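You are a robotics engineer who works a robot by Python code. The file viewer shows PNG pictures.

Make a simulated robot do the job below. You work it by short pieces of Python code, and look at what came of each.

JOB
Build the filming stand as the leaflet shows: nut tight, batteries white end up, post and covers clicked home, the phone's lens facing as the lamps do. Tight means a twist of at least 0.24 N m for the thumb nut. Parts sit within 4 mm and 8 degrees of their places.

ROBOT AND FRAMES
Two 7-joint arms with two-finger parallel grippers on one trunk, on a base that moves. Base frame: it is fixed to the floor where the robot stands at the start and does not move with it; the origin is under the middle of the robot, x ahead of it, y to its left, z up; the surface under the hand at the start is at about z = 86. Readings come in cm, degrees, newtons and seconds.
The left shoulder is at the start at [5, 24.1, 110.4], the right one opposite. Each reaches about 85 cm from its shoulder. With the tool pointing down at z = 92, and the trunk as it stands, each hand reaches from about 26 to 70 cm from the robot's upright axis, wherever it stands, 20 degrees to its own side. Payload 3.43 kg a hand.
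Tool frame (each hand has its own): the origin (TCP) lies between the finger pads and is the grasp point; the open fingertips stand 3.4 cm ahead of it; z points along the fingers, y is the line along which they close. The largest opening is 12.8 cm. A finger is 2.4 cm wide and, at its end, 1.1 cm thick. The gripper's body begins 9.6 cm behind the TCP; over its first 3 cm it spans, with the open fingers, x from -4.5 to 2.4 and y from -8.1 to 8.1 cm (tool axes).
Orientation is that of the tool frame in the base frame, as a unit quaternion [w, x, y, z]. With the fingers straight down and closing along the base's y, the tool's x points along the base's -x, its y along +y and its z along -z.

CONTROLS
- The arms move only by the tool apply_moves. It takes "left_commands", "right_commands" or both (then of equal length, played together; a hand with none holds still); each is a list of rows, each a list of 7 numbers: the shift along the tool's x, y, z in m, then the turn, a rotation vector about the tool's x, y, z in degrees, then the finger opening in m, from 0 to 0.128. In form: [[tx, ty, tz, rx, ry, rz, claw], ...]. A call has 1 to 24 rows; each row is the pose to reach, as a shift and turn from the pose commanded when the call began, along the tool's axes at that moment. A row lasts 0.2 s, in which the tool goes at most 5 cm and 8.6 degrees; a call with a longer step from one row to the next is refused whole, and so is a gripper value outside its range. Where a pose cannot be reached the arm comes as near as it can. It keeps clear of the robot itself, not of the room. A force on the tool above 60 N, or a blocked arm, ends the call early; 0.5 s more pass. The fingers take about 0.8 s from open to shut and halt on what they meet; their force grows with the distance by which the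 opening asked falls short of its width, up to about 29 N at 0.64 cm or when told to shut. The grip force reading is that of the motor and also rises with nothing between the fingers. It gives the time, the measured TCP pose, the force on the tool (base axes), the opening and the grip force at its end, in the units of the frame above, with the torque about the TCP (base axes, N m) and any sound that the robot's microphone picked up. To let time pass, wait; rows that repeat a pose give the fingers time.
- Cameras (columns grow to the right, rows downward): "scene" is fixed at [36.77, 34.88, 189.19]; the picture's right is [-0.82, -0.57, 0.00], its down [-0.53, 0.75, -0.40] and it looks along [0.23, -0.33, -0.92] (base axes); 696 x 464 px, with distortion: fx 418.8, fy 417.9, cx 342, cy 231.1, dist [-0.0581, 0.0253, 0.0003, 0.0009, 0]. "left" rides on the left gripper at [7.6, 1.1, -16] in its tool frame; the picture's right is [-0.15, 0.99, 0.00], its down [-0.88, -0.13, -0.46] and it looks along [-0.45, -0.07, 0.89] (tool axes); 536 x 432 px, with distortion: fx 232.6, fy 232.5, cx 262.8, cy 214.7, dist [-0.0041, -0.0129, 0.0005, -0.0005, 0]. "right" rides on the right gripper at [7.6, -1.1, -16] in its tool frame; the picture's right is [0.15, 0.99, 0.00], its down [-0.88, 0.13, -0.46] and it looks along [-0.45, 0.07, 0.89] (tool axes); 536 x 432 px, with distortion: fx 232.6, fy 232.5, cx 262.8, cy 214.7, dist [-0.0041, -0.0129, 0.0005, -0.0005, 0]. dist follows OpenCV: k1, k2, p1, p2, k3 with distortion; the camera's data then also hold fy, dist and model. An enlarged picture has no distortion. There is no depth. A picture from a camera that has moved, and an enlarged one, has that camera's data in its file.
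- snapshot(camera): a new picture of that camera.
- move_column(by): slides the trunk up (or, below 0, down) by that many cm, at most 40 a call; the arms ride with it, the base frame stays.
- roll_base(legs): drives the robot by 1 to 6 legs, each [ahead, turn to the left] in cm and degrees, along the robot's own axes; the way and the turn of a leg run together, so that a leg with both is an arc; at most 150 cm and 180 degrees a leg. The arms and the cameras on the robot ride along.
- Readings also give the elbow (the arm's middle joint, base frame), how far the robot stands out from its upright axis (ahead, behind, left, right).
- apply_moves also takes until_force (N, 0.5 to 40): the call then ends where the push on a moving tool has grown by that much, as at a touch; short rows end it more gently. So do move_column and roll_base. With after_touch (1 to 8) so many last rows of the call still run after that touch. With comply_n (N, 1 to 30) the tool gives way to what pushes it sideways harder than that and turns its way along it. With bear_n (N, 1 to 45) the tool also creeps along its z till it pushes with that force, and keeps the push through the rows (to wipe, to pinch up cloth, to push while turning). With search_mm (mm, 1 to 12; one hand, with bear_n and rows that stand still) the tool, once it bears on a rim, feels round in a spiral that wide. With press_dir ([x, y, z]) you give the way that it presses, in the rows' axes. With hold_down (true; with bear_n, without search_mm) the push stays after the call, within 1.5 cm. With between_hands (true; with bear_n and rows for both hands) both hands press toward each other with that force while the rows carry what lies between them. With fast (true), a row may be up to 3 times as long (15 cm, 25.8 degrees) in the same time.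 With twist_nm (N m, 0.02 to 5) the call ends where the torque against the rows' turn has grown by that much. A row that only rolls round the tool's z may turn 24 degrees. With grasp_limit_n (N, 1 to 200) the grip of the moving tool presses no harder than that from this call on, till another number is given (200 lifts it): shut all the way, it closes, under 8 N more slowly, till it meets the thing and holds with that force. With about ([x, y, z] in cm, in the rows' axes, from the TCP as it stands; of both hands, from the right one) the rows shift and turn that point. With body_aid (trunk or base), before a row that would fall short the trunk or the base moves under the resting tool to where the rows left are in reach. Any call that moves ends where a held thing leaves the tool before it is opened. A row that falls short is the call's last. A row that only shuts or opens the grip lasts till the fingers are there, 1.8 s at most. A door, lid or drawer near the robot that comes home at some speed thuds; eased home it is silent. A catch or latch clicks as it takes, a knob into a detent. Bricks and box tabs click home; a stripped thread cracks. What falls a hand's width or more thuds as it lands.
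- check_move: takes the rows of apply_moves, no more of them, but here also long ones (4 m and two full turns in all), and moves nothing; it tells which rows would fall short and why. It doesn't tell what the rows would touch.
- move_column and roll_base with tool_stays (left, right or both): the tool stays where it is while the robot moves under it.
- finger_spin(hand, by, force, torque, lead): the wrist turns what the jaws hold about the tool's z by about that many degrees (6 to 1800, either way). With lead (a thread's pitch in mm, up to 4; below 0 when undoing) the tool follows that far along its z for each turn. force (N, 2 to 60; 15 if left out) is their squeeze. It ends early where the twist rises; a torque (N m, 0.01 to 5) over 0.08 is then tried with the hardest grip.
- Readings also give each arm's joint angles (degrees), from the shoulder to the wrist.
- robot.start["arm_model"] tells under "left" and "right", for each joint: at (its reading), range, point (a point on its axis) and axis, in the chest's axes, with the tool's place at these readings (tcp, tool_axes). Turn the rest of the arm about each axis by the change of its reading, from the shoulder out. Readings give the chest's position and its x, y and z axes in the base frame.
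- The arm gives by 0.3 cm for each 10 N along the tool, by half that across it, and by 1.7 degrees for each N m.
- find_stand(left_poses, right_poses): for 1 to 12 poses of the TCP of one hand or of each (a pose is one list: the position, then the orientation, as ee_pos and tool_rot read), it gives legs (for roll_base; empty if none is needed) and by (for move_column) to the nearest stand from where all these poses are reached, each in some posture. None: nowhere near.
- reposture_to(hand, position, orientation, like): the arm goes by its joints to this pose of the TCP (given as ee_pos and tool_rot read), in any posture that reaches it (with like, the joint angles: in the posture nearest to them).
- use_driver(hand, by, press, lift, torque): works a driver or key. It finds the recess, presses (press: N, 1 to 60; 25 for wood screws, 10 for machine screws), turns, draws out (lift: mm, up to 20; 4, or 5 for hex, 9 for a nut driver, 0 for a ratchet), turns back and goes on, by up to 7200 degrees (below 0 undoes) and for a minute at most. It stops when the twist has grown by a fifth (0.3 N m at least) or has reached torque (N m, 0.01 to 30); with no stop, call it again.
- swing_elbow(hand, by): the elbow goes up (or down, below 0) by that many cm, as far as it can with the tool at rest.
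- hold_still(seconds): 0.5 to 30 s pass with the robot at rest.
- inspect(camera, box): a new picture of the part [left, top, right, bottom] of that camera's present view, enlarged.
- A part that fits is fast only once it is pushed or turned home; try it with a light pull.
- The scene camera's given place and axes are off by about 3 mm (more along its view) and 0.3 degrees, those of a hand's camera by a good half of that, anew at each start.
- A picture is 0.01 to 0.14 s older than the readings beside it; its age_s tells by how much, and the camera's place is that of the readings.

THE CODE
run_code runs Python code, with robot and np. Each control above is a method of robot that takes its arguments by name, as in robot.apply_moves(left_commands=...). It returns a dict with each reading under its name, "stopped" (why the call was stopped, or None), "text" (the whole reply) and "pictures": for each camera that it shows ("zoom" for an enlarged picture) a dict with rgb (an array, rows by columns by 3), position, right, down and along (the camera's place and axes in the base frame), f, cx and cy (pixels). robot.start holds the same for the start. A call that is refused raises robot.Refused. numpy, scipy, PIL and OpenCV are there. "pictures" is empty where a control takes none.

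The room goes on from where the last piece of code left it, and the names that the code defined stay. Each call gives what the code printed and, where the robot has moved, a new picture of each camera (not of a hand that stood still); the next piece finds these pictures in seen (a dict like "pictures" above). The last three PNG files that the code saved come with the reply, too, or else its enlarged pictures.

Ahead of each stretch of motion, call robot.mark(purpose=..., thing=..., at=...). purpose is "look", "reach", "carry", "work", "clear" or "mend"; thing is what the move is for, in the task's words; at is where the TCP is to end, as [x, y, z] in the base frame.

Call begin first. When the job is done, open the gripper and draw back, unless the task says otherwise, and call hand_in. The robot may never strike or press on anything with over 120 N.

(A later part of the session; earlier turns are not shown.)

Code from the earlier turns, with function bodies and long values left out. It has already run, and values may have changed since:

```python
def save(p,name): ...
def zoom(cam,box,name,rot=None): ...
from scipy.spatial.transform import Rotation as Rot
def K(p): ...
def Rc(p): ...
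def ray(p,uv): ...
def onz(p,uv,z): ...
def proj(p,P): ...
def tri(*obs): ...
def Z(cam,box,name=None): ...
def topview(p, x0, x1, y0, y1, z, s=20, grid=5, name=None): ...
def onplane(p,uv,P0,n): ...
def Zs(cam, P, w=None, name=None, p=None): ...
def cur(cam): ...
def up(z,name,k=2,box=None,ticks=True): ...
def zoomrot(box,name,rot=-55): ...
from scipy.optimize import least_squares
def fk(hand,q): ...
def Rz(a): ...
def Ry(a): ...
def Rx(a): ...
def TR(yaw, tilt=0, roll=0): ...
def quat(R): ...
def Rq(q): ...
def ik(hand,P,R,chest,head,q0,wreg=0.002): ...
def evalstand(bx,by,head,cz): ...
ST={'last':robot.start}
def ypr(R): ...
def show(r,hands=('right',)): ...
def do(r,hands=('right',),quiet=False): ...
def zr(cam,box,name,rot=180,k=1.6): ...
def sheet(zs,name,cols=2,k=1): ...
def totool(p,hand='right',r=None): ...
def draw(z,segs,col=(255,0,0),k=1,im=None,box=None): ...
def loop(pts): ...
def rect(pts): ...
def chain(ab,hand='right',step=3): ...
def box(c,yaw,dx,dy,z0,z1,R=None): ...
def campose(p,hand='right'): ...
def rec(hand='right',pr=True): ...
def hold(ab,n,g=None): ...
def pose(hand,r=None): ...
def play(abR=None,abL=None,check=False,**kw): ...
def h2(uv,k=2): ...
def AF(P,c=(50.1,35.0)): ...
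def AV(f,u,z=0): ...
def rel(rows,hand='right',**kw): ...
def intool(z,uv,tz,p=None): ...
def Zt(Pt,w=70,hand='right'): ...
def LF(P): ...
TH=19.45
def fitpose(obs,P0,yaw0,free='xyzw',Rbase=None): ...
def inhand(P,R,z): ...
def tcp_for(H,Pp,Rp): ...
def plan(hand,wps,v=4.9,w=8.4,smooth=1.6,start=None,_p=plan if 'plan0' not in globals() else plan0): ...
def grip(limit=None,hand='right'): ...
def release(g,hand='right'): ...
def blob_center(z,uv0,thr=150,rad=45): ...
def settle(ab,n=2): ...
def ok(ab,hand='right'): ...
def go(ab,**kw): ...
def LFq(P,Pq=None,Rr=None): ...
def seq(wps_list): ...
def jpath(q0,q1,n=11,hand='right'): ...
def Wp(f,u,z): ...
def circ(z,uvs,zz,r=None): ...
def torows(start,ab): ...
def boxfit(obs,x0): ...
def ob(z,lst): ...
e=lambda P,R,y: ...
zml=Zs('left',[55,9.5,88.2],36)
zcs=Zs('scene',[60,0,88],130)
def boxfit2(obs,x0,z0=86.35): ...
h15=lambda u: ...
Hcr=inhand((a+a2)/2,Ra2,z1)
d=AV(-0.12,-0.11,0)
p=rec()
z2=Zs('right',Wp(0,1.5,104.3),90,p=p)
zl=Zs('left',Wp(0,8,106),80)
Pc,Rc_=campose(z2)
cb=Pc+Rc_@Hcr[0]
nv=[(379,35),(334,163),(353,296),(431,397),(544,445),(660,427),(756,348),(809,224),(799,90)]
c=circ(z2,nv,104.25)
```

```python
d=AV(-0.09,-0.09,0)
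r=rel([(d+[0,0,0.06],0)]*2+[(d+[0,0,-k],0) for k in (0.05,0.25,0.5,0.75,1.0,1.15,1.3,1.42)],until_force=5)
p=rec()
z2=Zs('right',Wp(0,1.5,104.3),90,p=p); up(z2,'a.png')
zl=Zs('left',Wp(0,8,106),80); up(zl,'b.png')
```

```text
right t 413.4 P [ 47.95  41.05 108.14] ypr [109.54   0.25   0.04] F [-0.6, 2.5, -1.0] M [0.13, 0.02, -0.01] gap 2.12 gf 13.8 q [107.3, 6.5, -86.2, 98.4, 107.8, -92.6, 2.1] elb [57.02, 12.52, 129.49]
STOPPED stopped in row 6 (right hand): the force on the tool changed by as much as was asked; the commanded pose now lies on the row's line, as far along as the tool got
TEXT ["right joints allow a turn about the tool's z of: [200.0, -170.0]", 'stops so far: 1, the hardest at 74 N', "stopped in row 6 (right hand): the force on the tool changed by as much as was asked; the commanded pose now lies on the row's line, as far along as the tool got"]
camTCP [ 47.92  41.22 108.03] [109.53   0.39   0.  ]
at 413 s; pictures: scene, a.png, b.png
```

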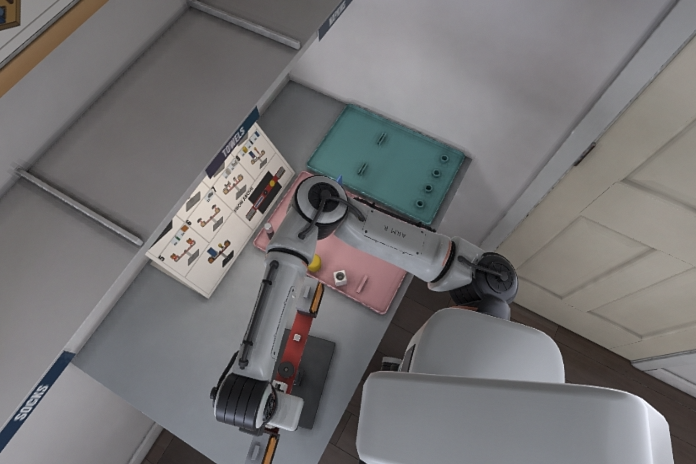

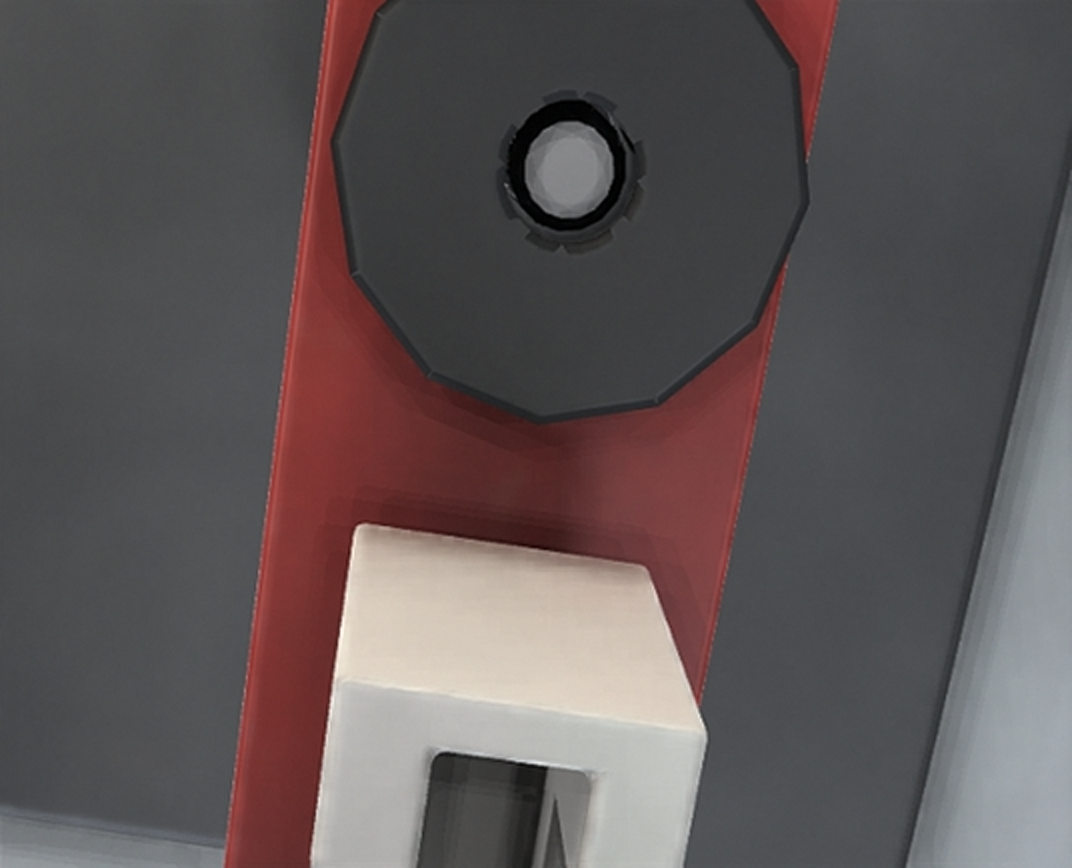

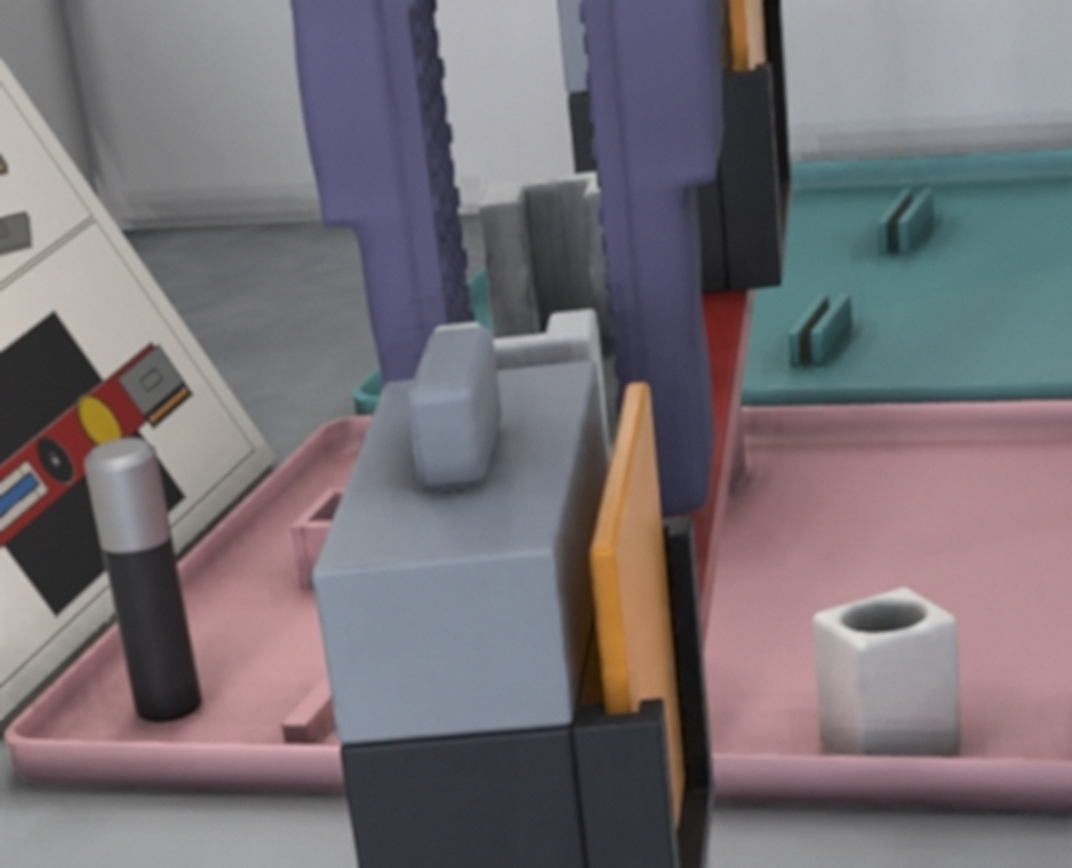

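```python
d=AV(0.0,0.09,0)
r=rel([(d+[0,0,-k],0) for k in (0.0,0.15,0.35,0.55,0.75,0.92,1.06,1.18,1.28)],until_force=6)
p=rec()
z2=Zs('right',Wp(0,1.5,104.3),90,p=p); up(z2,'a.png')
zl=Zs('left',Wp(0,8,106),80); up(zl,'b.png')
Pc,Rc_=campose(z2); cb=Pc+Rc_@Hcr[0]; print('cradle',AF(cb))
```

```text
right t 416.1 P [ 47.79  41.3  107.06] ypr [109.38  -0.     0.  ] F [1.4, -1.9, 0.7] M [0.0, -0.05, 0.02] gap 2.12 gf 13.8 q [106.3, 6.0, -87.0, 98.6, 106.7, -92.1, 2.5] elb [57.08, 12.73, 128.96]
STOPPED stopped in row 9 (right hand): the force on the tool changed by as much as was asked; the commanded pose now lies on the row's line, as far along as the tool got
TEXT ["right joints allow a turn about the tool's z of: [200.0, -170.0]", 'stops so far: 1, the hardest at 74 N', "stopped in row 9 (right hand): the force on the tool changed by as much as was asked; the commanded pose now lies on the row's line, as far along as the tool got"]
camTCP [ 47.82  41.28 107.19] [109.56   0.08  -0.02]
cradle [ -0.04   6.53 102.31]
at 416 s; pictures: scene, right, a.png, b.png
```

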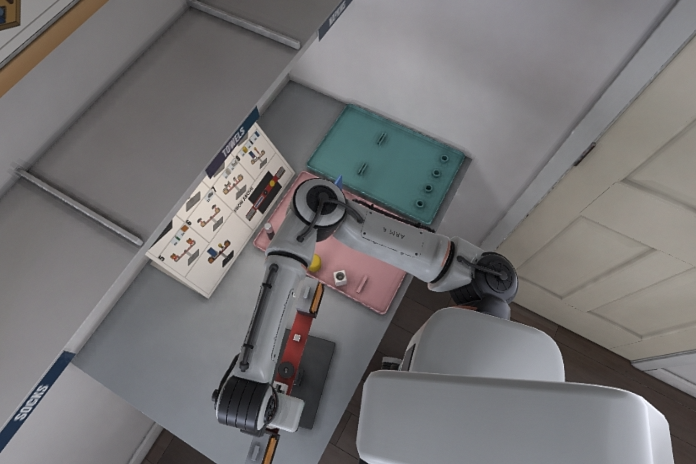

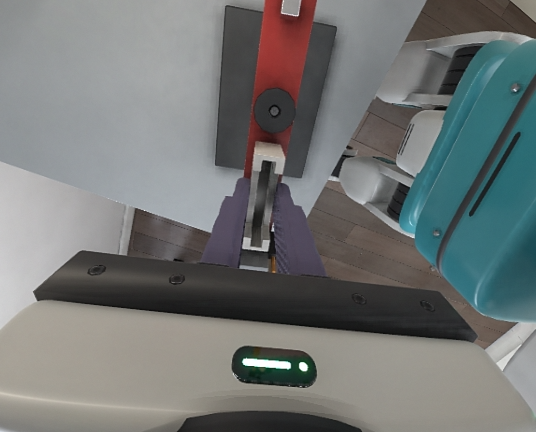

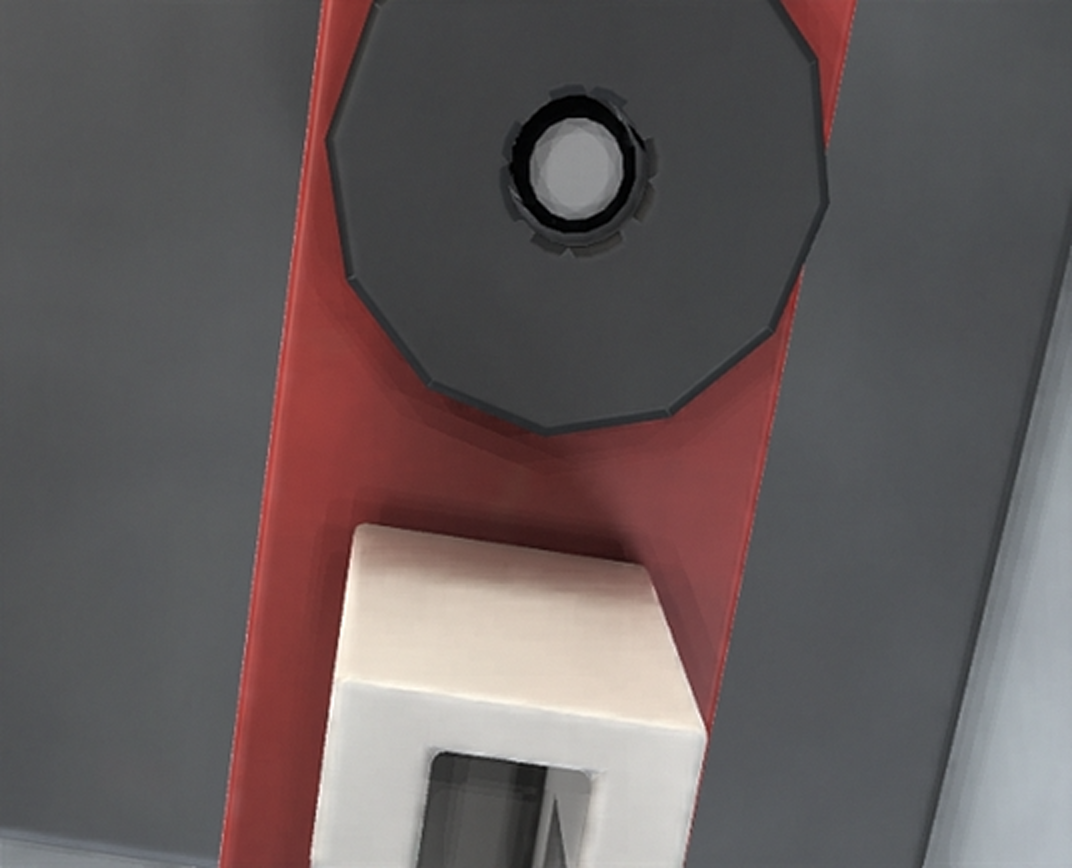

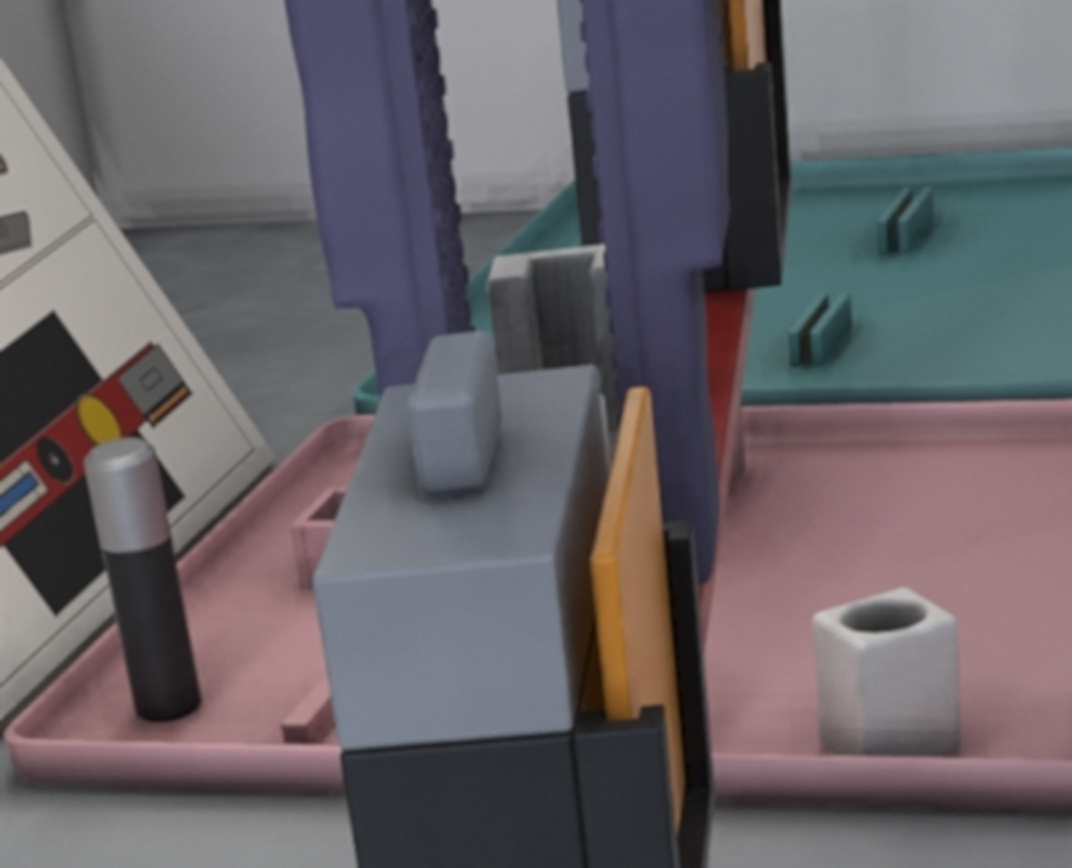

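```python
zms=Zs('scene',[55,9.5,88.5],60); up(zms,'a.png',k=1.5)
om=ob(zml,[((388,326),(1,1,1)),((579,261),(1,-1,1)),((689,333),(-1,-1,1)),((494,394),(-1,1,1))])
for zz in (89.6,89.9,90.2): print(zz,rect([onz(p_,u,zz) for p_,u,m in om]))
```

```text
89.6 (array([55.05,  9.46, 89.6 ]), array([2.85, 2.97, 2.74, 2.8 ]), array([-36.6, -43.5, -40.1, -41.6]), -40.53)
89.9 (array([54.78, 10.17, 89.9 ]), array([2.82, 2.95, 2.71, 2.77]), array([-36.6, -43.5, -40.1, -41.6]), -40.53)
90.2 (array([54.51, 10.88, 90.2 ]), array([2.8 , 2.92, 2.69, 2.74]), array([-36.6, -43.5, -40.1, -41.6]), -40.53)
at 416 s; pictures: a.png
```

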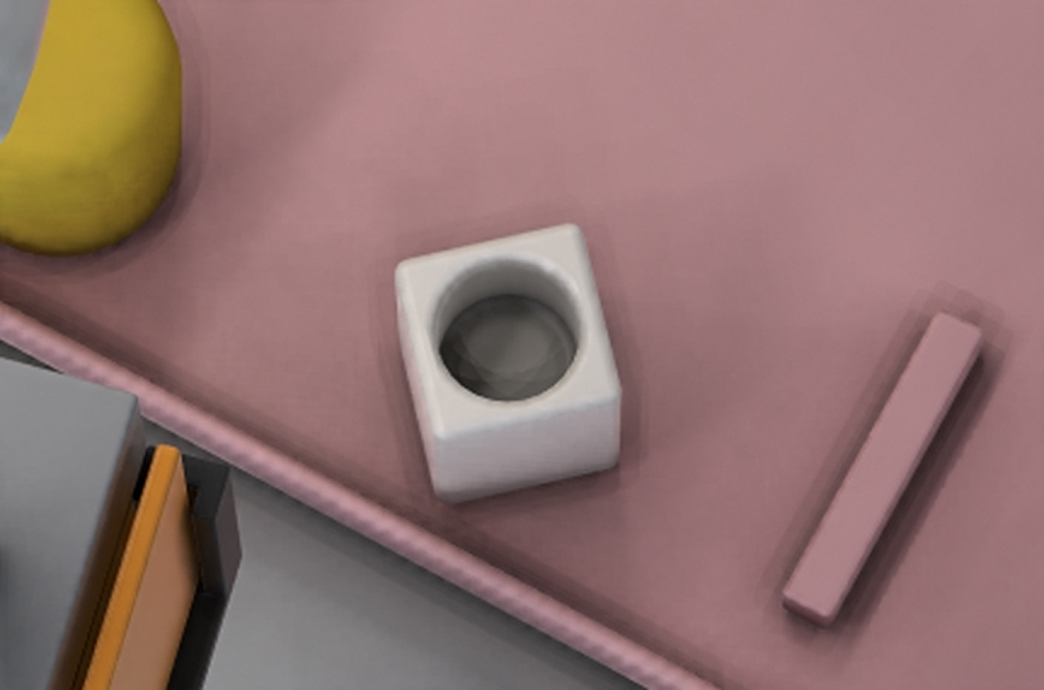

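```python
pts=[onz(zms,h15(u),89.8) for u in [(394,264),(577,221),(624,397),(431,440)]]; print(rect(pts)); print(pts)
for zz in (86.35,): print([onz(zms,h15(u),zz).round(2) for u in [(436,504),(619,468)]])
print('cradle by scene',[onz(zcs,h15(u),91.23).round(2) for u in [(519,68),(575,40)]],'by hand cam',[ (np.array([60.73,-6.2,91.23])+Rz(62.8)@np.array([s*1.08,-4,0])).round(2) for s in (1,-1)])
```

```text
(array([54.98,  9.73, 89.8 ]), array([2.73, 2.73, 2.84, 2.69]), array([-41.2, -40.8, -42. , -43.2]), -41.77)
[array([56.88423626,  9.84704773, 89.8       ]), array([55.08834747,  7.79209336, 89.8       ]), array([53.01951072,  9.57787564, 89.8       ]), array([54.91967279, 11.68983265, 89.8       ])]
[array([54.92, 11.64, 86.35]), array([53.02,  9.64, 86.35])]
cradle by scene [array([64.99, -7.04, 91.23]), array([64.06, -8.98, 91.23])] by hand cam [array([64.78, -7.07, 91.23]), array([63.79, -8.99, 91.23])]
at 416 s; pictures: none, as the robot has not moved
```

```python
RM=TR(138.2,10); MH=np.array([54.75,9.7,88.95])-2.5*RM[:,2]; print(MH)
P0,_=pose('right')
w1=[dict(P=P0+[0,0,4.0],v=2.5,g=3.6),dict(P=Wp(-1,-1,113.6),R=TR(113,1)),dict(P=Wp(-4,-17,113.8),R=TR(127,6),g=4.3),dict(P=MH+[0.3,-1.0,16],R=TR(136,9.5)),dict(P=MH+[0.1,-0.5,9],R=RM),dict(P=MH+[0,0,4.2],v=3),dict(P=MH+[0,0,2.8],v=1.0)]
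PhM=Wp(0,-7.0,109.0)
w2=[dict(P=MH,t=1),dict(P=MH+[0,-0.3,10],v=3),dict(P=MH+[-1,0,20],R=TR(132,10)),dict(P=Wp(-3.5,-14,115.5),R=TR(118,10)),dict(P=PhM+[0,0,4],R=TR(TH+90,10)),dict(P=PhM-[0,0,1.8])]
print(ok(seq([w1,w2])))
robot.mark(purpose='clear',thing='phone cradle',at=[47.8,41.3,111.2])
r=release(3.4)
ab=settle(plan('right',w1),2)
print(len(ab),[tuple(AF(a[0]).round(1).tolist()) for a in ab])
robot.mark(purpose='reach',thing='microphone holder',at=MH.tolist())
r=go(ab)
p=rec()
za=Zt([0.7,0,5.5],100); up(za,'a.png')
zl=Zs('left',Wp(0,-18,104),110); up(zl,'b.png')
zs=Zs('scene',Wp(0,5,104),110); up(zs,'c.png',k=1.5)
```

```text
[55.07362637  9.41064463 91.41201938]
True
right t 416.8 P [ 47.65  41.28 107.16] ypr [109.38  -0.     0.  ] F [-0.3, -1.0, -0.8] M [-0.03, -0.02, -0.01] gap 3.45 gf 0.2 q [106.3, 5.8, -87.0, 98.5, 106.7, -92.0, 2.5] elb [57.07, 12.87, 129.05]
TEXT ["right joints allow a turn about the tool's z of: [200.0, -170.0]", 'stops so far: 1, the hardest at 74 N']
18 [(-0.2, 6.7, 107.9), (-0.1, 6.6, 109.8), (-0.3, 4.5, 111.7), (-0.8, 0.4, 113.0), (-1.6, -4.0, 113.6), (-2.4, -8.5, 113.7), (-3.3, -13.1, 113.8), (-3.8, -17.4, 113.0), (-4.0, -21.4, 111.0), (-3.9, -24.9, 108.3), (-3.9, -26.5, 104.7), (-3.9, -26.3, 100.6), (-3.9, -26.0, 97.5), (-3.8, -25.8, 95.5), (-3.8, -25.8, 94.5), (-3.8, -25.8, 94.2), (-3.8, -25.8, 94.2), (-3.8, -25.8, 94.2)]
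right t 420.5 P [55.08  9.29 94.1 ] ypr [138.    10.21  -0.02] F [0.2, -1.2, 0.2] M [0.0, 0.01, 0.01] gap 4.23 gf 0.1 q [76.6, 77.4, -81.6, 129.4, 94.3, -84.4, -68.0] elb [46.47, -21.1, 118.3]
TEXT ["right joints allow a turn about the tool's z of: [240.0, -100.0]", 'heard: thud', 'stops so far: 1, the hardest at 74 N']
camTCP [54.83  9.34 94.  ] [137.93  10.18   0.09]
at 421 s; pictures: scene, right, a.png, b.png, c.png
```

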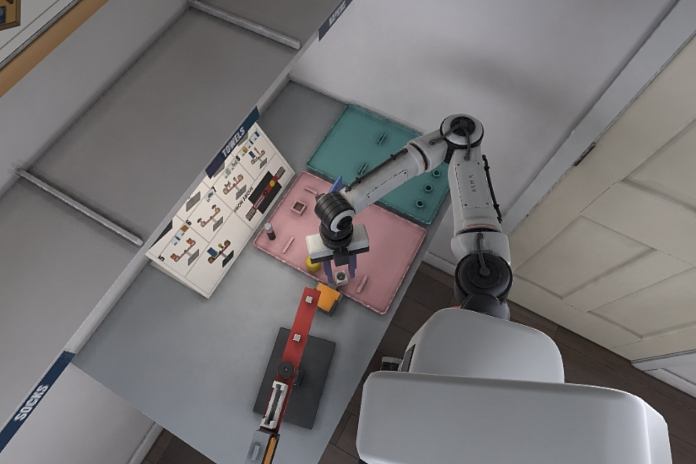

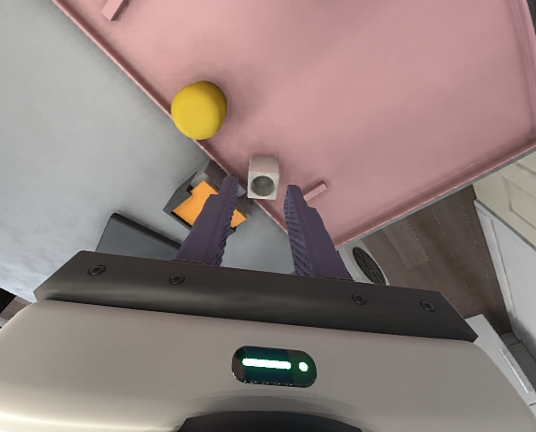

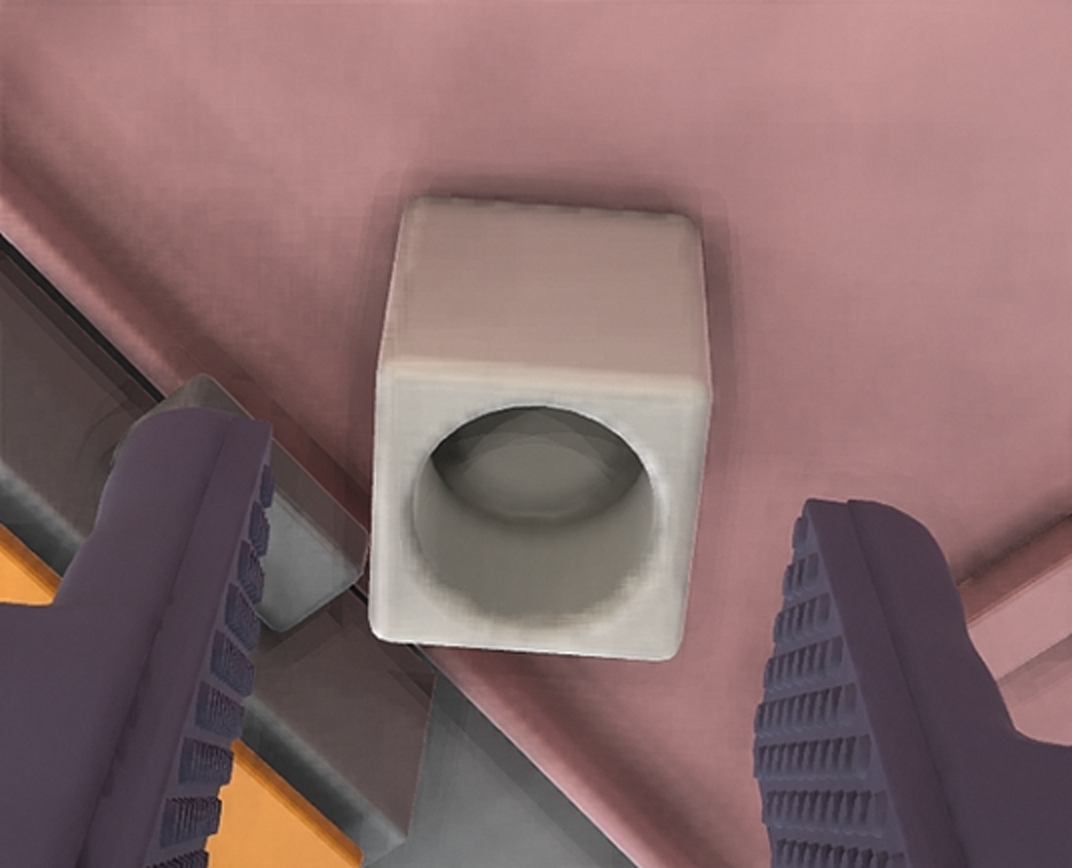

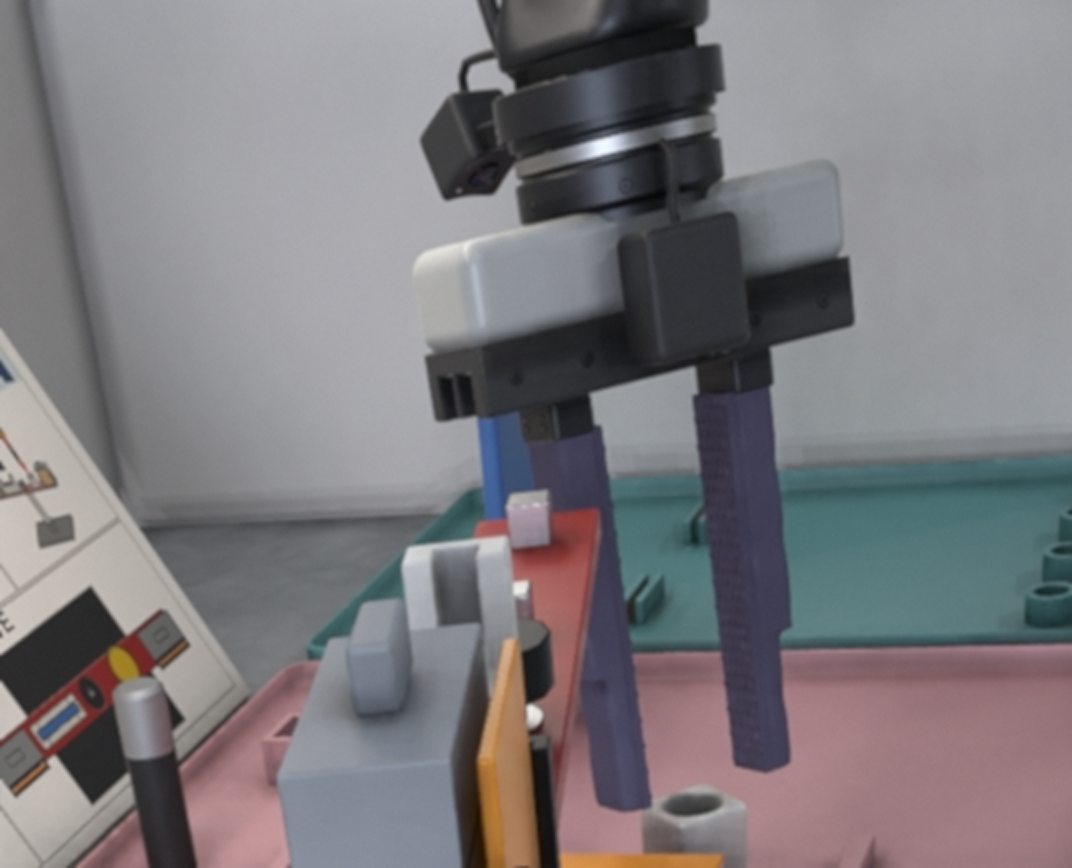

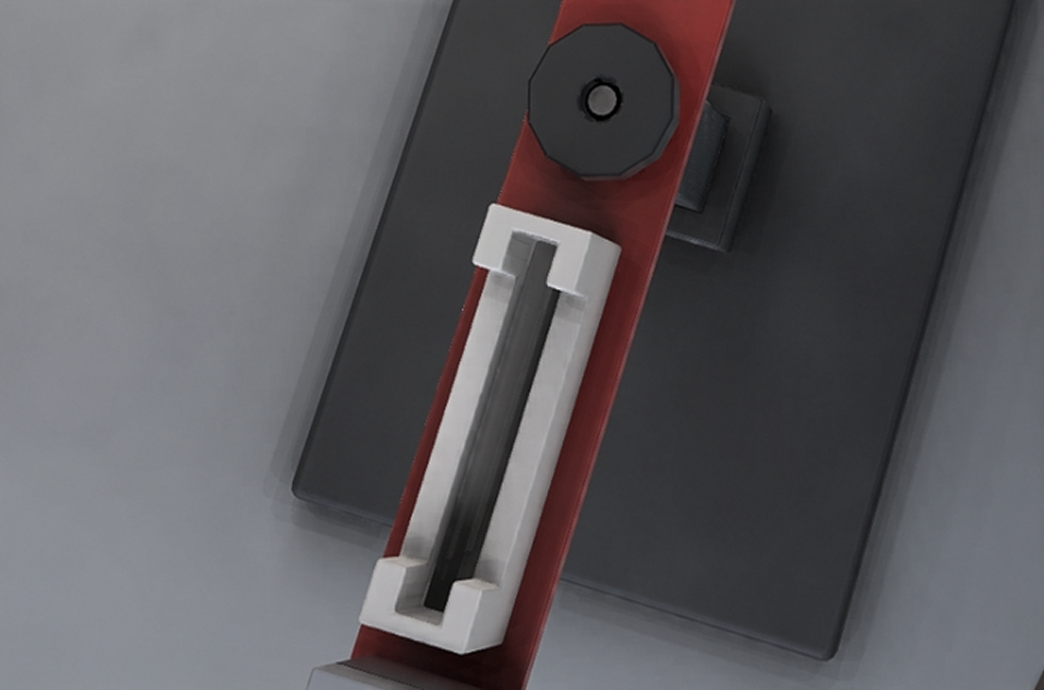

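```python
zs1=Zs('scene',[55,17,88],70); up(zs1,'a.png',k=1.5)
zr1=Zs('right',[55,17,88],130,p=ST['pic_right']); up(zr1,'b.png')
zl1=Zs('left',[54,17,88],60); up(zl1,'c.png')
```

```text
at 421 s; pictures: a.png, b.png, c.png
```

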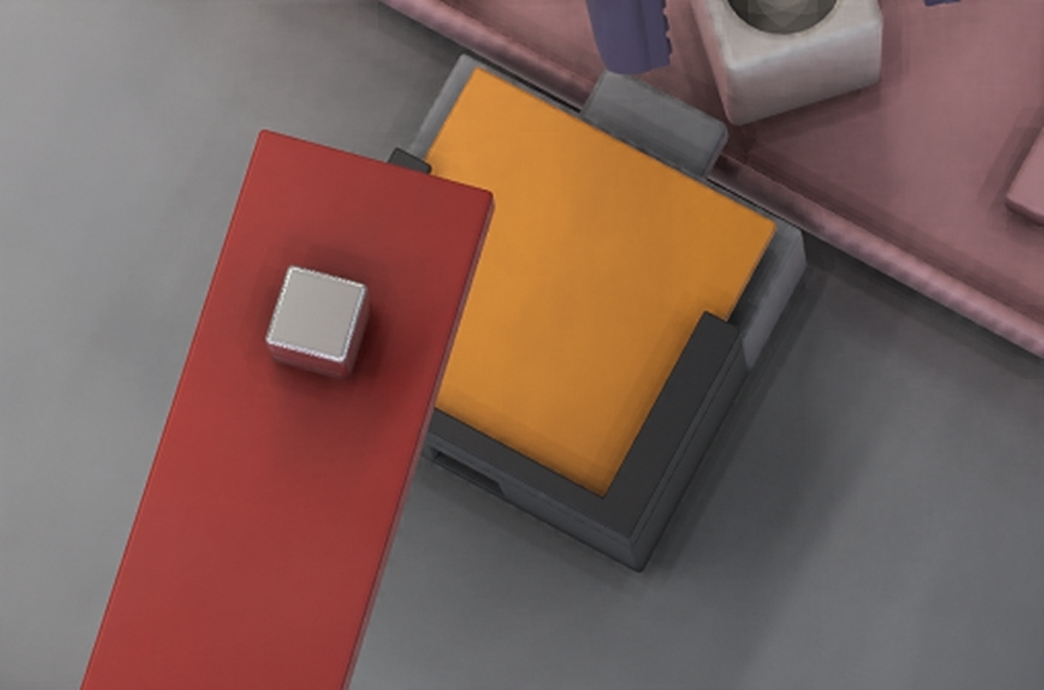

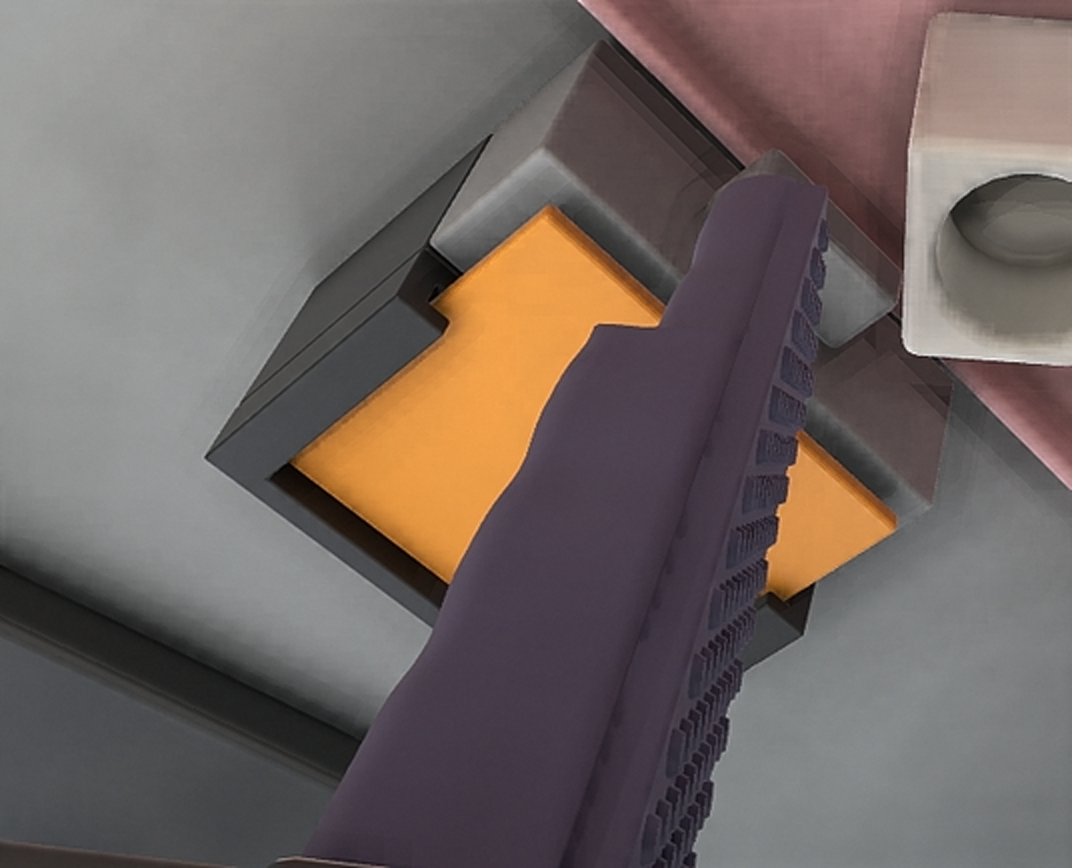

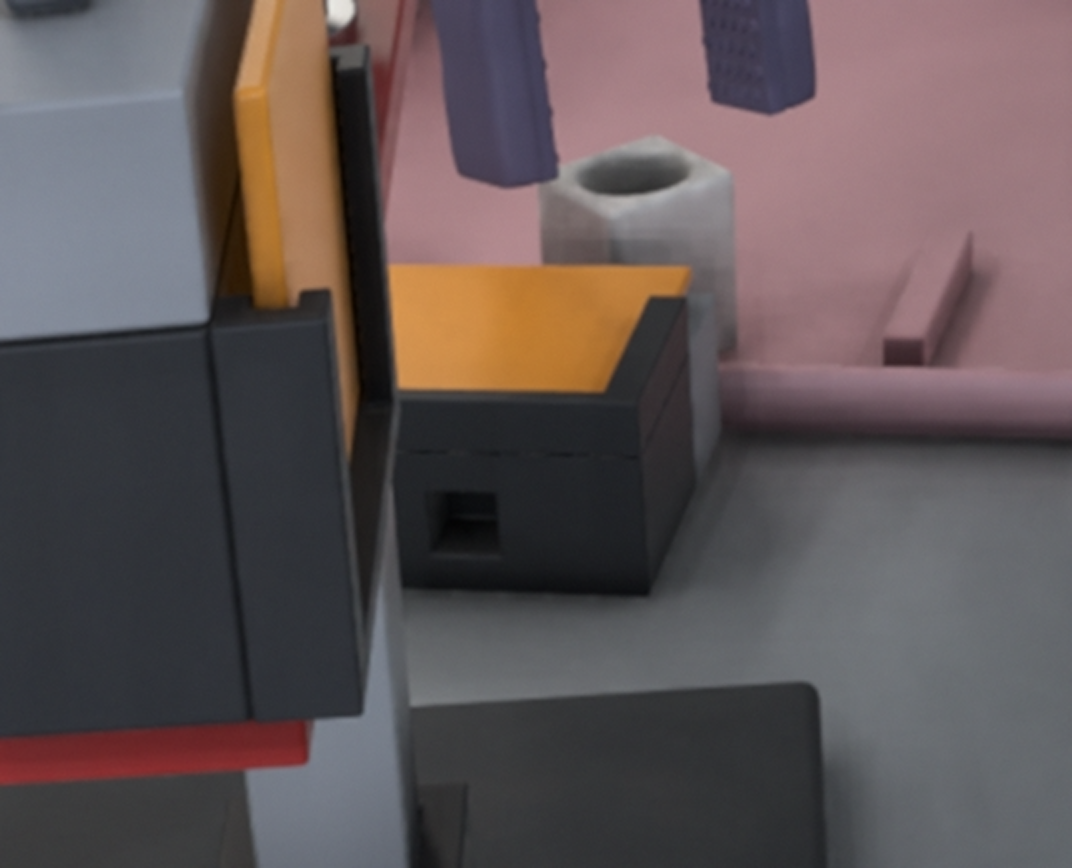

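```python
Rl0=np.array([[0,1,0],[0,0,-1],[-1,0,0]],float)  # columns: lamp X,Y,Z in world
print(np.linalg.det(Rl0))
def fit6(obs,P0,R0_,free=(1,1,1,1,1,1)):
    fr=np.array(free,bool)
    def un(x):
        v=np.zeros(6); v[fr]=x; return np.array(P0)+v[:3],Rot.from_rotvec(np.radians(v[3:])).as_matrix()@R0_,v
    def f(x):
        P,R,_=un(x); return np.concatenate([proj(p,P+R@np.array(m,float))[0]-uv for p,uv,m in obs])
    o=least_squares(f,np.zeros(fr.sum())); P,R,v=un(o.x); print('fit6',P.round(2),'rot',v[3:].round(2),'rms',np.sqrt((o.fun**2).mean()).round(2)); return P,R
orr=ob(zr1,[((205,458),(-2.43,3.3,0)),((399,296),(-2.43,3.3,3.7)),((544,148),(-1.4,3.3,5.73)),((600,39),(1.4,3.3,5.73)),((492,134),(1.4,3.3,3.7)),((315,287),(1.4,3.3,0)),((931,508),(-1.4,-3.3,5.73)),((803,636),(-2.43,-3.3,3.7))])
ol=ob(zl1,[((640,401),(-2.43,-3.3,0)),((650,596),(1.4,-3.3,0)),((686,297),(-2.43,-3.3,3.7))])
PLy,RLy=fit6(orr,[54.5,19,87.4],Rl0); fit6(orr,[54.5,19,87.4],Rl0,(1,1,1,0,0,1)); fit6(orr+ol,[54.5,19,87.4],Rl0,(1,1,1,0,0,1))
r=ST['last']; q=r['right_joint angles']; ch=r['chest position']; hd=r['robot x, y, heading'][2]
e_,q_,pts=ik('right',*pose('right'),ch,hd,q); print(pts.round(1))
```

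```text
1.0
fit6 [54.46 18.92 87.49] rot [-1.45 -0.31  5.94] rms 1.1
fit6 [54.46 18.97 87.55] rot [0.   0.   5.65] rms 1.65
fit6 [54.49 19.11 87.4 ] rot [0.  0.  4.9] rms 3.38
[[ 26.5  10.7 120.2]
 [ 28.6   4.6 120.2]
 [ 33.3  -3.4 119.7]
 [ 46.1 -21.  118.5]
 [ 51.2 -12.6 117.9]
 [ 57.9   6.6 117.2]
 [ 57.2   7.2 111.8]]
at 421 s; pictures: none, as the robot has not moved
```

```python
PLy=np.array([54.46,18.94,87.45]); RLy=Rot.from_rotvec(np.radians([-1.3,0,5.8])).as_matrix()@Rl0
PRt=Wp(-0.08,-14.87,102.3); RRt=Rz(TH)
def lampgrip(th,flip,c=(-0.7,0,2.7),tz=2.5):
    # th = slant at the placing (deg); tool axes in lamp coords
    R=TR(180,-th) if flip else TR(0,th)
    return np.array(c,float)-tz*R[:,2],R
for flip in (1,0):
  for th in (25,30,35,40):
    t,Rg=lampgrip(th,flip)
    for nm,(Pp,Rp) in dict(pick=(PLy,RLy),place=(PRt,RRt),hover=(PRt+[0,0,3],RRt)).items():
        P=Pp+Rp@t; R=Rp@Rg
        best=[]
        for q0 in (q,[100,100,-90,120,90,-50,100],[100,100,-90,120,90,-50,-100],[110,45,-86,118,112,-97,-100],[110,45,-86,118,112,-97,70]):
            e_,q_,pts=ik('right',P,R,ch,hd,q0); best.append((round(e_,2),q_.round(0).tolist()))
        best.sort(key=lambda b:b[0]); fs=robot.find_stand(right_poses=[[*map(float,P),*map(float,quat(R))]])
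        print(flip,th,nm,P.round(1),ypr(R).round(0),best[0],best[1],fs.get('legs'),fs.get('by'))
```

```text
1 25 pick [55.  14.  89.3] [96. 64.  0.] (np.float64(0.0), [55.0, 88.0, -97.0, 113.0, 162.0, -40.0, -117.0]) (np.float64(0.0), [76.0, 88.0, -118.0, 113.0, -17.0, 39.0, 62.0]) [] 0.0
1 25 place [ 53.3  20.4 107.3] [-161.  -25.    0.] (np.float64(0.76), [103.0, 50.0, -78.0, 144.0, 89.0, -98.0, -88.0]) (np.float64(0.76), [120.0, 51.0, -96.0, 144.0, 92.0, -87.0, -88.0]) [] -10.0
1 25 hover [ 53.3  20.4 110.3] [-161.  -25.    0.] (np.float64(0.0), [104.0, 50.0, -72.0, 144.0, 94.0, -101.0, -88.0]) (np.float64(0.0), [123.0, 52.0, -91.0, 144.0, 97.0, -89.0, -89.0]) [] 0.0
1 30 pick [54.9 14.1 89.5] [96. 59.  0.] (np.float64(0.0), [59.0, 90.0, -98.0, 117.0, 151.0, -37.0, -105.0]) (np.float64(0.0), [75.0, 90.0, -114.0, 117.0, 151.0, -37.0, -105.0]) [] 0.0
1 30 place [ 53.1  20.3 107.2] [-161.  -30.    0.] (np.float64(2.15), [109.0, 49.0, -84.0, 144.0, 88.0, -96.0, -85.0]) (np.float64(2.15), [123.0, 49.0, -99.0, 144.0, 91.0, -86.0, -85.0]) [] -10.0
1 30 hover [ 53.1  20.3 110.2] [-161.  -30.    0.] (np.float64(1.29), [110.0, 50.0, -78.0, 144.0, 93.0, -98.0, -86.0]) (np.float64(1.29), [127.0, 50.0, -95.0, 144.0, 96.0, -87.0, -87.0]) [] -10.0
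1 35 pick [54.9 14.3 89.7] [96. 54.  0.] (np.float64(0.0), [62.0, 90.0, -97.0, 120.0, 139.0, -36.0, -92.0]) (np.float64(0.0), [78.0, 90.0, -113.0, 120.0, 139.0, -36.0, -92.0]) [] 0.0
1 35 place [ 53.   20.2 107. ] [-161.  -35.   -0.] (np.float64(3.52), [112.0, 46.0, -88.0, 144.0, 86.0, -95.0, -83.0]) (np.float64(3.52), [125.0, 46.0, -101.0, 144.0, 89.0, -85.0, -82.0]) [] -10.0
1 35 hover [ 53.   20.2 110. ] [-161.  -35.   -0.] (np.float64(2.67), [115.0, 48.0, -83.0, 144.0, 92.0, -96.0, -84.0]) (np.float64(2.67), [130.0, 48.0, -98.0, 144.0, 94.0, -86.0, -85.0]) [] -10.0
1 40 pick [54.9 14.4 89.9] [96. 49.  0.] (np.float64(0.0), [64.0, 90.0, -95.0, 123.0, 127.0, -36.0, -78.0]) (np.float64(0.0), [79.0, 90.0, -111.0, 123.0, 126.0, -36.0, -78.0]) [] 0.0
1 40 place [ 52.8  20.2 106.9] [-161.  -40.    0.] (np.float64(4.85), [115.0, 43.0, -91.0, 144.0, 84.0, -95.0, -79.0]) (np.float64(4.85), [126.0, 42.0, -102.0, 144.0, 87.0, -86.0, -78.0]) [] -20.0
1 40 hover [ 52.8  20.2 109.9] [-161.  -40.    0.] (np.float64(4.03), [119.0, 45.0, -87.0, 144.0, 90.0, -96.0, -81.0]) (np.float64(4.03), [132.0, 45.0, -99.0, 144.0, 93.0, -86.0, -82.0]) [] -10.0
0 25 pick [55.  14.  89.3] [-84. -64.  -0.] (np.float64(0.0), [60.0, 88.0, -102.0, 113.0, -18.0, 40.0, -117.0]) (np.float64(0.0), [71.0, 88.0, -113.0, 113.0, 163.0, -39.0, 62.0]) [] 0.0
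0 25 place [ 53.3  20.4 107.3] [19. 25.  0.] (np.float64(0.77), [102.0, 50.0, -78.0, 144.0, 89.0, -98.0, 92.0]) (np.float64(0.77), [120.0, 51.0, -96.0, 144.0, 92.0, -87.0, 92.0]) [] -10.0
0 25 hover [ 53.3  20.4 110.3] [19. 25.  0.] (np.float64(0.0), [107.0, 51.0, -74.0, 144.0, 94.0, -99.0, 92.0]) (np.float64(0.0), [122.0, 52.0, -90.0, 144.0, 97.0, -89.0, 91.0]) [] 0.0
0 30 pick [54.9 14.1 89.5] [-84. -59.  -0.] (np.float64(0.0), [61.0, 90.0, -99.0, 117.0, -29.0, 37.0, -105.0]) (np.float64(0.0), [75.0, 90.0, -113.0, 117.0, 151.0, -37.0, 75.0]) [] 0.0
0 30 place [ 53.1  20.3 107.2] [19. 30.  0.] (np.float64(2.16), [107.0, 49.0, -83.0, 144.0, 88.0, -97.0, 94.0]) (np.float64(2.16), [123.0, 49.0, -99.0, 144.0, 91.0, -86.0, 95.0]) [] -10.0
0 30 hover [ 53.1  20.3 110.2] [19. 30.  0.] (np.float64(1.3), [112.0, 50.0, -80.0, 144.0, 93.0, -97.0, 94.0]) (np.float64(1.3), [126.0, 50.0, -94.0, 144.0, 96.0, -88.0, 93.0]) [] -10.0
0 35 pick [54.9 14.3 89.7] [-84. -54.  -0.] (np.float64(0.0), [61.0, 90.0, -96.0, 120.0, -41.0, 36.0, -92.0]) (np.float64(0.0), [78.0, 90.0, -113.0, 120.0, 139.0, -36.0, 88.0]) [] 0.0
0 35 place [ 53.   20.2 107. ] [19. 35.  0.] (np.float64(3.53), [110.0, 46.0, -86.0, 144.0, 86.0, -96.0, 97.0]) (np.float64(3.53), [125.0, 46.0, -101.0, 144.0, 89.0, -85.0, 98.0]) [] -10.0
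0 35 hover [ 53.   20.2 110. ] [19. 35.  0.] (np.float64(2.68), [116.0, 48.0, -84.0, 144.0, 92.0, -96.0, 96.0]) (np.float64(2.68), [130.0, 48.0, -97.0, 144.0, 94.0, -86.0, 95.0]) [] -10.0
0 40 pick [54.9 14.4 89.9] [-84. -49.  -0.] (np.float64(0.0), [-39.0, 118.0, -9.0, 123.0, 10.0, 24.0, -132.0]) (np.float64(0.0), [79.0, 90.0, -111.0, 123.0, 126.0, -36.0, 102.0]) [] 0.0
0 40 place [ 52.8  20.2 106.9] [19. 40.  0.] (np.float64(4.86), [111.0, 43.0, -88.0, 144.0, 84.0, -98.0, 101.0]) (np.float64(4.86), [127.0, 42.0, -102.0, 144.0, 87.0, -86.0, 102.0]) [] -20.0
0 40 hover [ 52.8  20.2 109.9] [19. 40.  0.] (np.float64(4.04), [119.0, 45.0, -87.0, 144.0, 90.0, -95.0, 99.0]) (np.float64(4.04), [132.0, 45.0, -99.0, 144.0, 93.0, -86.0, 98.0]) [] -10.0
at 421 s; pictures: scene
```

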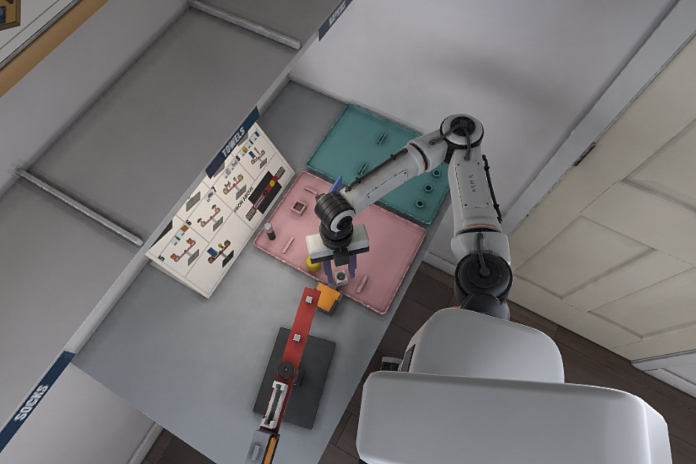

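```python
tg,Rg=lampgrip(30,0)
def tcpL(Pp,Rp): return Pp+Rp@tg,Rp@Rg
poses=[tcpL(PLy,RLy),tcpL(PRt,RRt),tcpL(PRt+[0,0,3],RRt),tcpL(PRt+AV(0,-8,3),RRt)]
fs=robot.find_stand(right_poses=[[*map(float,P),*map(float,quat(R))] for P,R in poses]); print(fs['text'])
for nm,c2 in dict(down8=np.array(ch)-[0,0,8],down12=np.array(ch)-[0,0,12],back6=np.array(ch)-Rz(hd)@[6,0,0],back9=np.array(ch)-Rz(hd)@[9,0,0]).items():
    print(nm)
    for (P,R),q0 in zip(poses,[[75,90,-113,117,151,-37,75]]+[[110,49,-85,140,88,-97,94]]*3):
        e_,q_,pts=ik('right',P,R,c2,hd,q0); print('  ',round(e_,2),q_.round(0),'elb',pts[3].round(0),'wr',pts[5].round(0),'cam',(P+R@[7.6,-1.1,-16]).round(0))
```

```text
legs: []
by: -10.0
down8
   0.0 [  80.   98. -102.  124.  143.  -45.   94.] elb [ 37. -25. 112.] wr [ 57.  -6. 102.] cam [ 55.   4. 104.]
   0.0 [119.  51. -75. 142. 100. -99.  92.] elb [ 53. -11. 123.] wr [ 42.  16. 128.] cam [ 40.  14. 117.]
   0.0 [ 122.   50.  -73.  138.  105. -101.   89.] elb [ 53. -11. 124.] wr [ 42.  16. 131.] cam [ 40.  14. 120.]
   0.0 [ 121.   69.  -71.  140.  105. -102.   72.] elb [ 48. -19. 119.] wr [ 45.   9. 131.] cam [ 42.   7. 120.]
down12
   0.0 [ 82. 100. -96. 127. 142. -49. 101.] elb [ 35. -26. 108.] wr [ 57.  -6. 102.] cam [ 55.   4. 104.]
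   0.0 [ 123.   49.  -72.  136.  106. -102.   88.] elb [ 53. -11. 120.] wr [ 42.  16. 128.] cam [ 40.  14. 117.]
   0.0 [ 125.   48.  -70.  132.  109. -105.   86.] elb [ 52. -10. 121.] wr [ 42.  16. 131.] cam [ 40.  14. 120.]
   0.0 [ 124.   66.  -68.  133.  109. -107.   70.] elb [ 49. -18. 117.] wr [ 45.   9. 131.] cam [ 42.   7. 120.]
back6
   0.0 [  77.   80. -111.  107.  154.  -39.   77.] elb [ 39. -24. 118.] wr [ 57.  -6. 102.] cam [ 55.   4. 104.]
   0.0 [106.  52. -88. 140.  78. -91.  88.] elb [ 49. -13. 126.] wr [ 42.  16. 128.] cam [ 40.  14. 117.]
   0.0 [109.  51. -84. 138.  84. -93.  86.] elb [ 49. -13. 127.] wr [ 42.  16. 131.] cam [ 40.  14. 120.]
   0.0 [109.  70. -84. 139.  85. -90.  69.] elb [ 43. -21. 124.] wr [ 45.   9. 131.] cam [ 42.   7. 120.]
back9
   0.0 [  77.   76. -110.  101.  156.  -41.   78.] elb [ 38. -23. 117.] wr [ 57.  -6. 102.] cam [ 55.   4. 104.]
   0.0 [105.  51. -89. 134.  76. -89.  83.] elb [ 47. -13. 126.] wr [ 42.  16. 128.] cam [ 40.  14. 117.]
   0.0 [108.  50. -86. 132.  81. -91.  81.] elb [ 47. -13. 127.] wr [ 42.  16. 131.] cam [ 40.  14. 120.]
   0.0 [108.  67. -85. 134.  82. -88.  66.] elb [ 41. -20. 125.] wr [ 45.   9. 131.] cam [ 42.   7. 120.]
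at 421 s; pictures: scene
```

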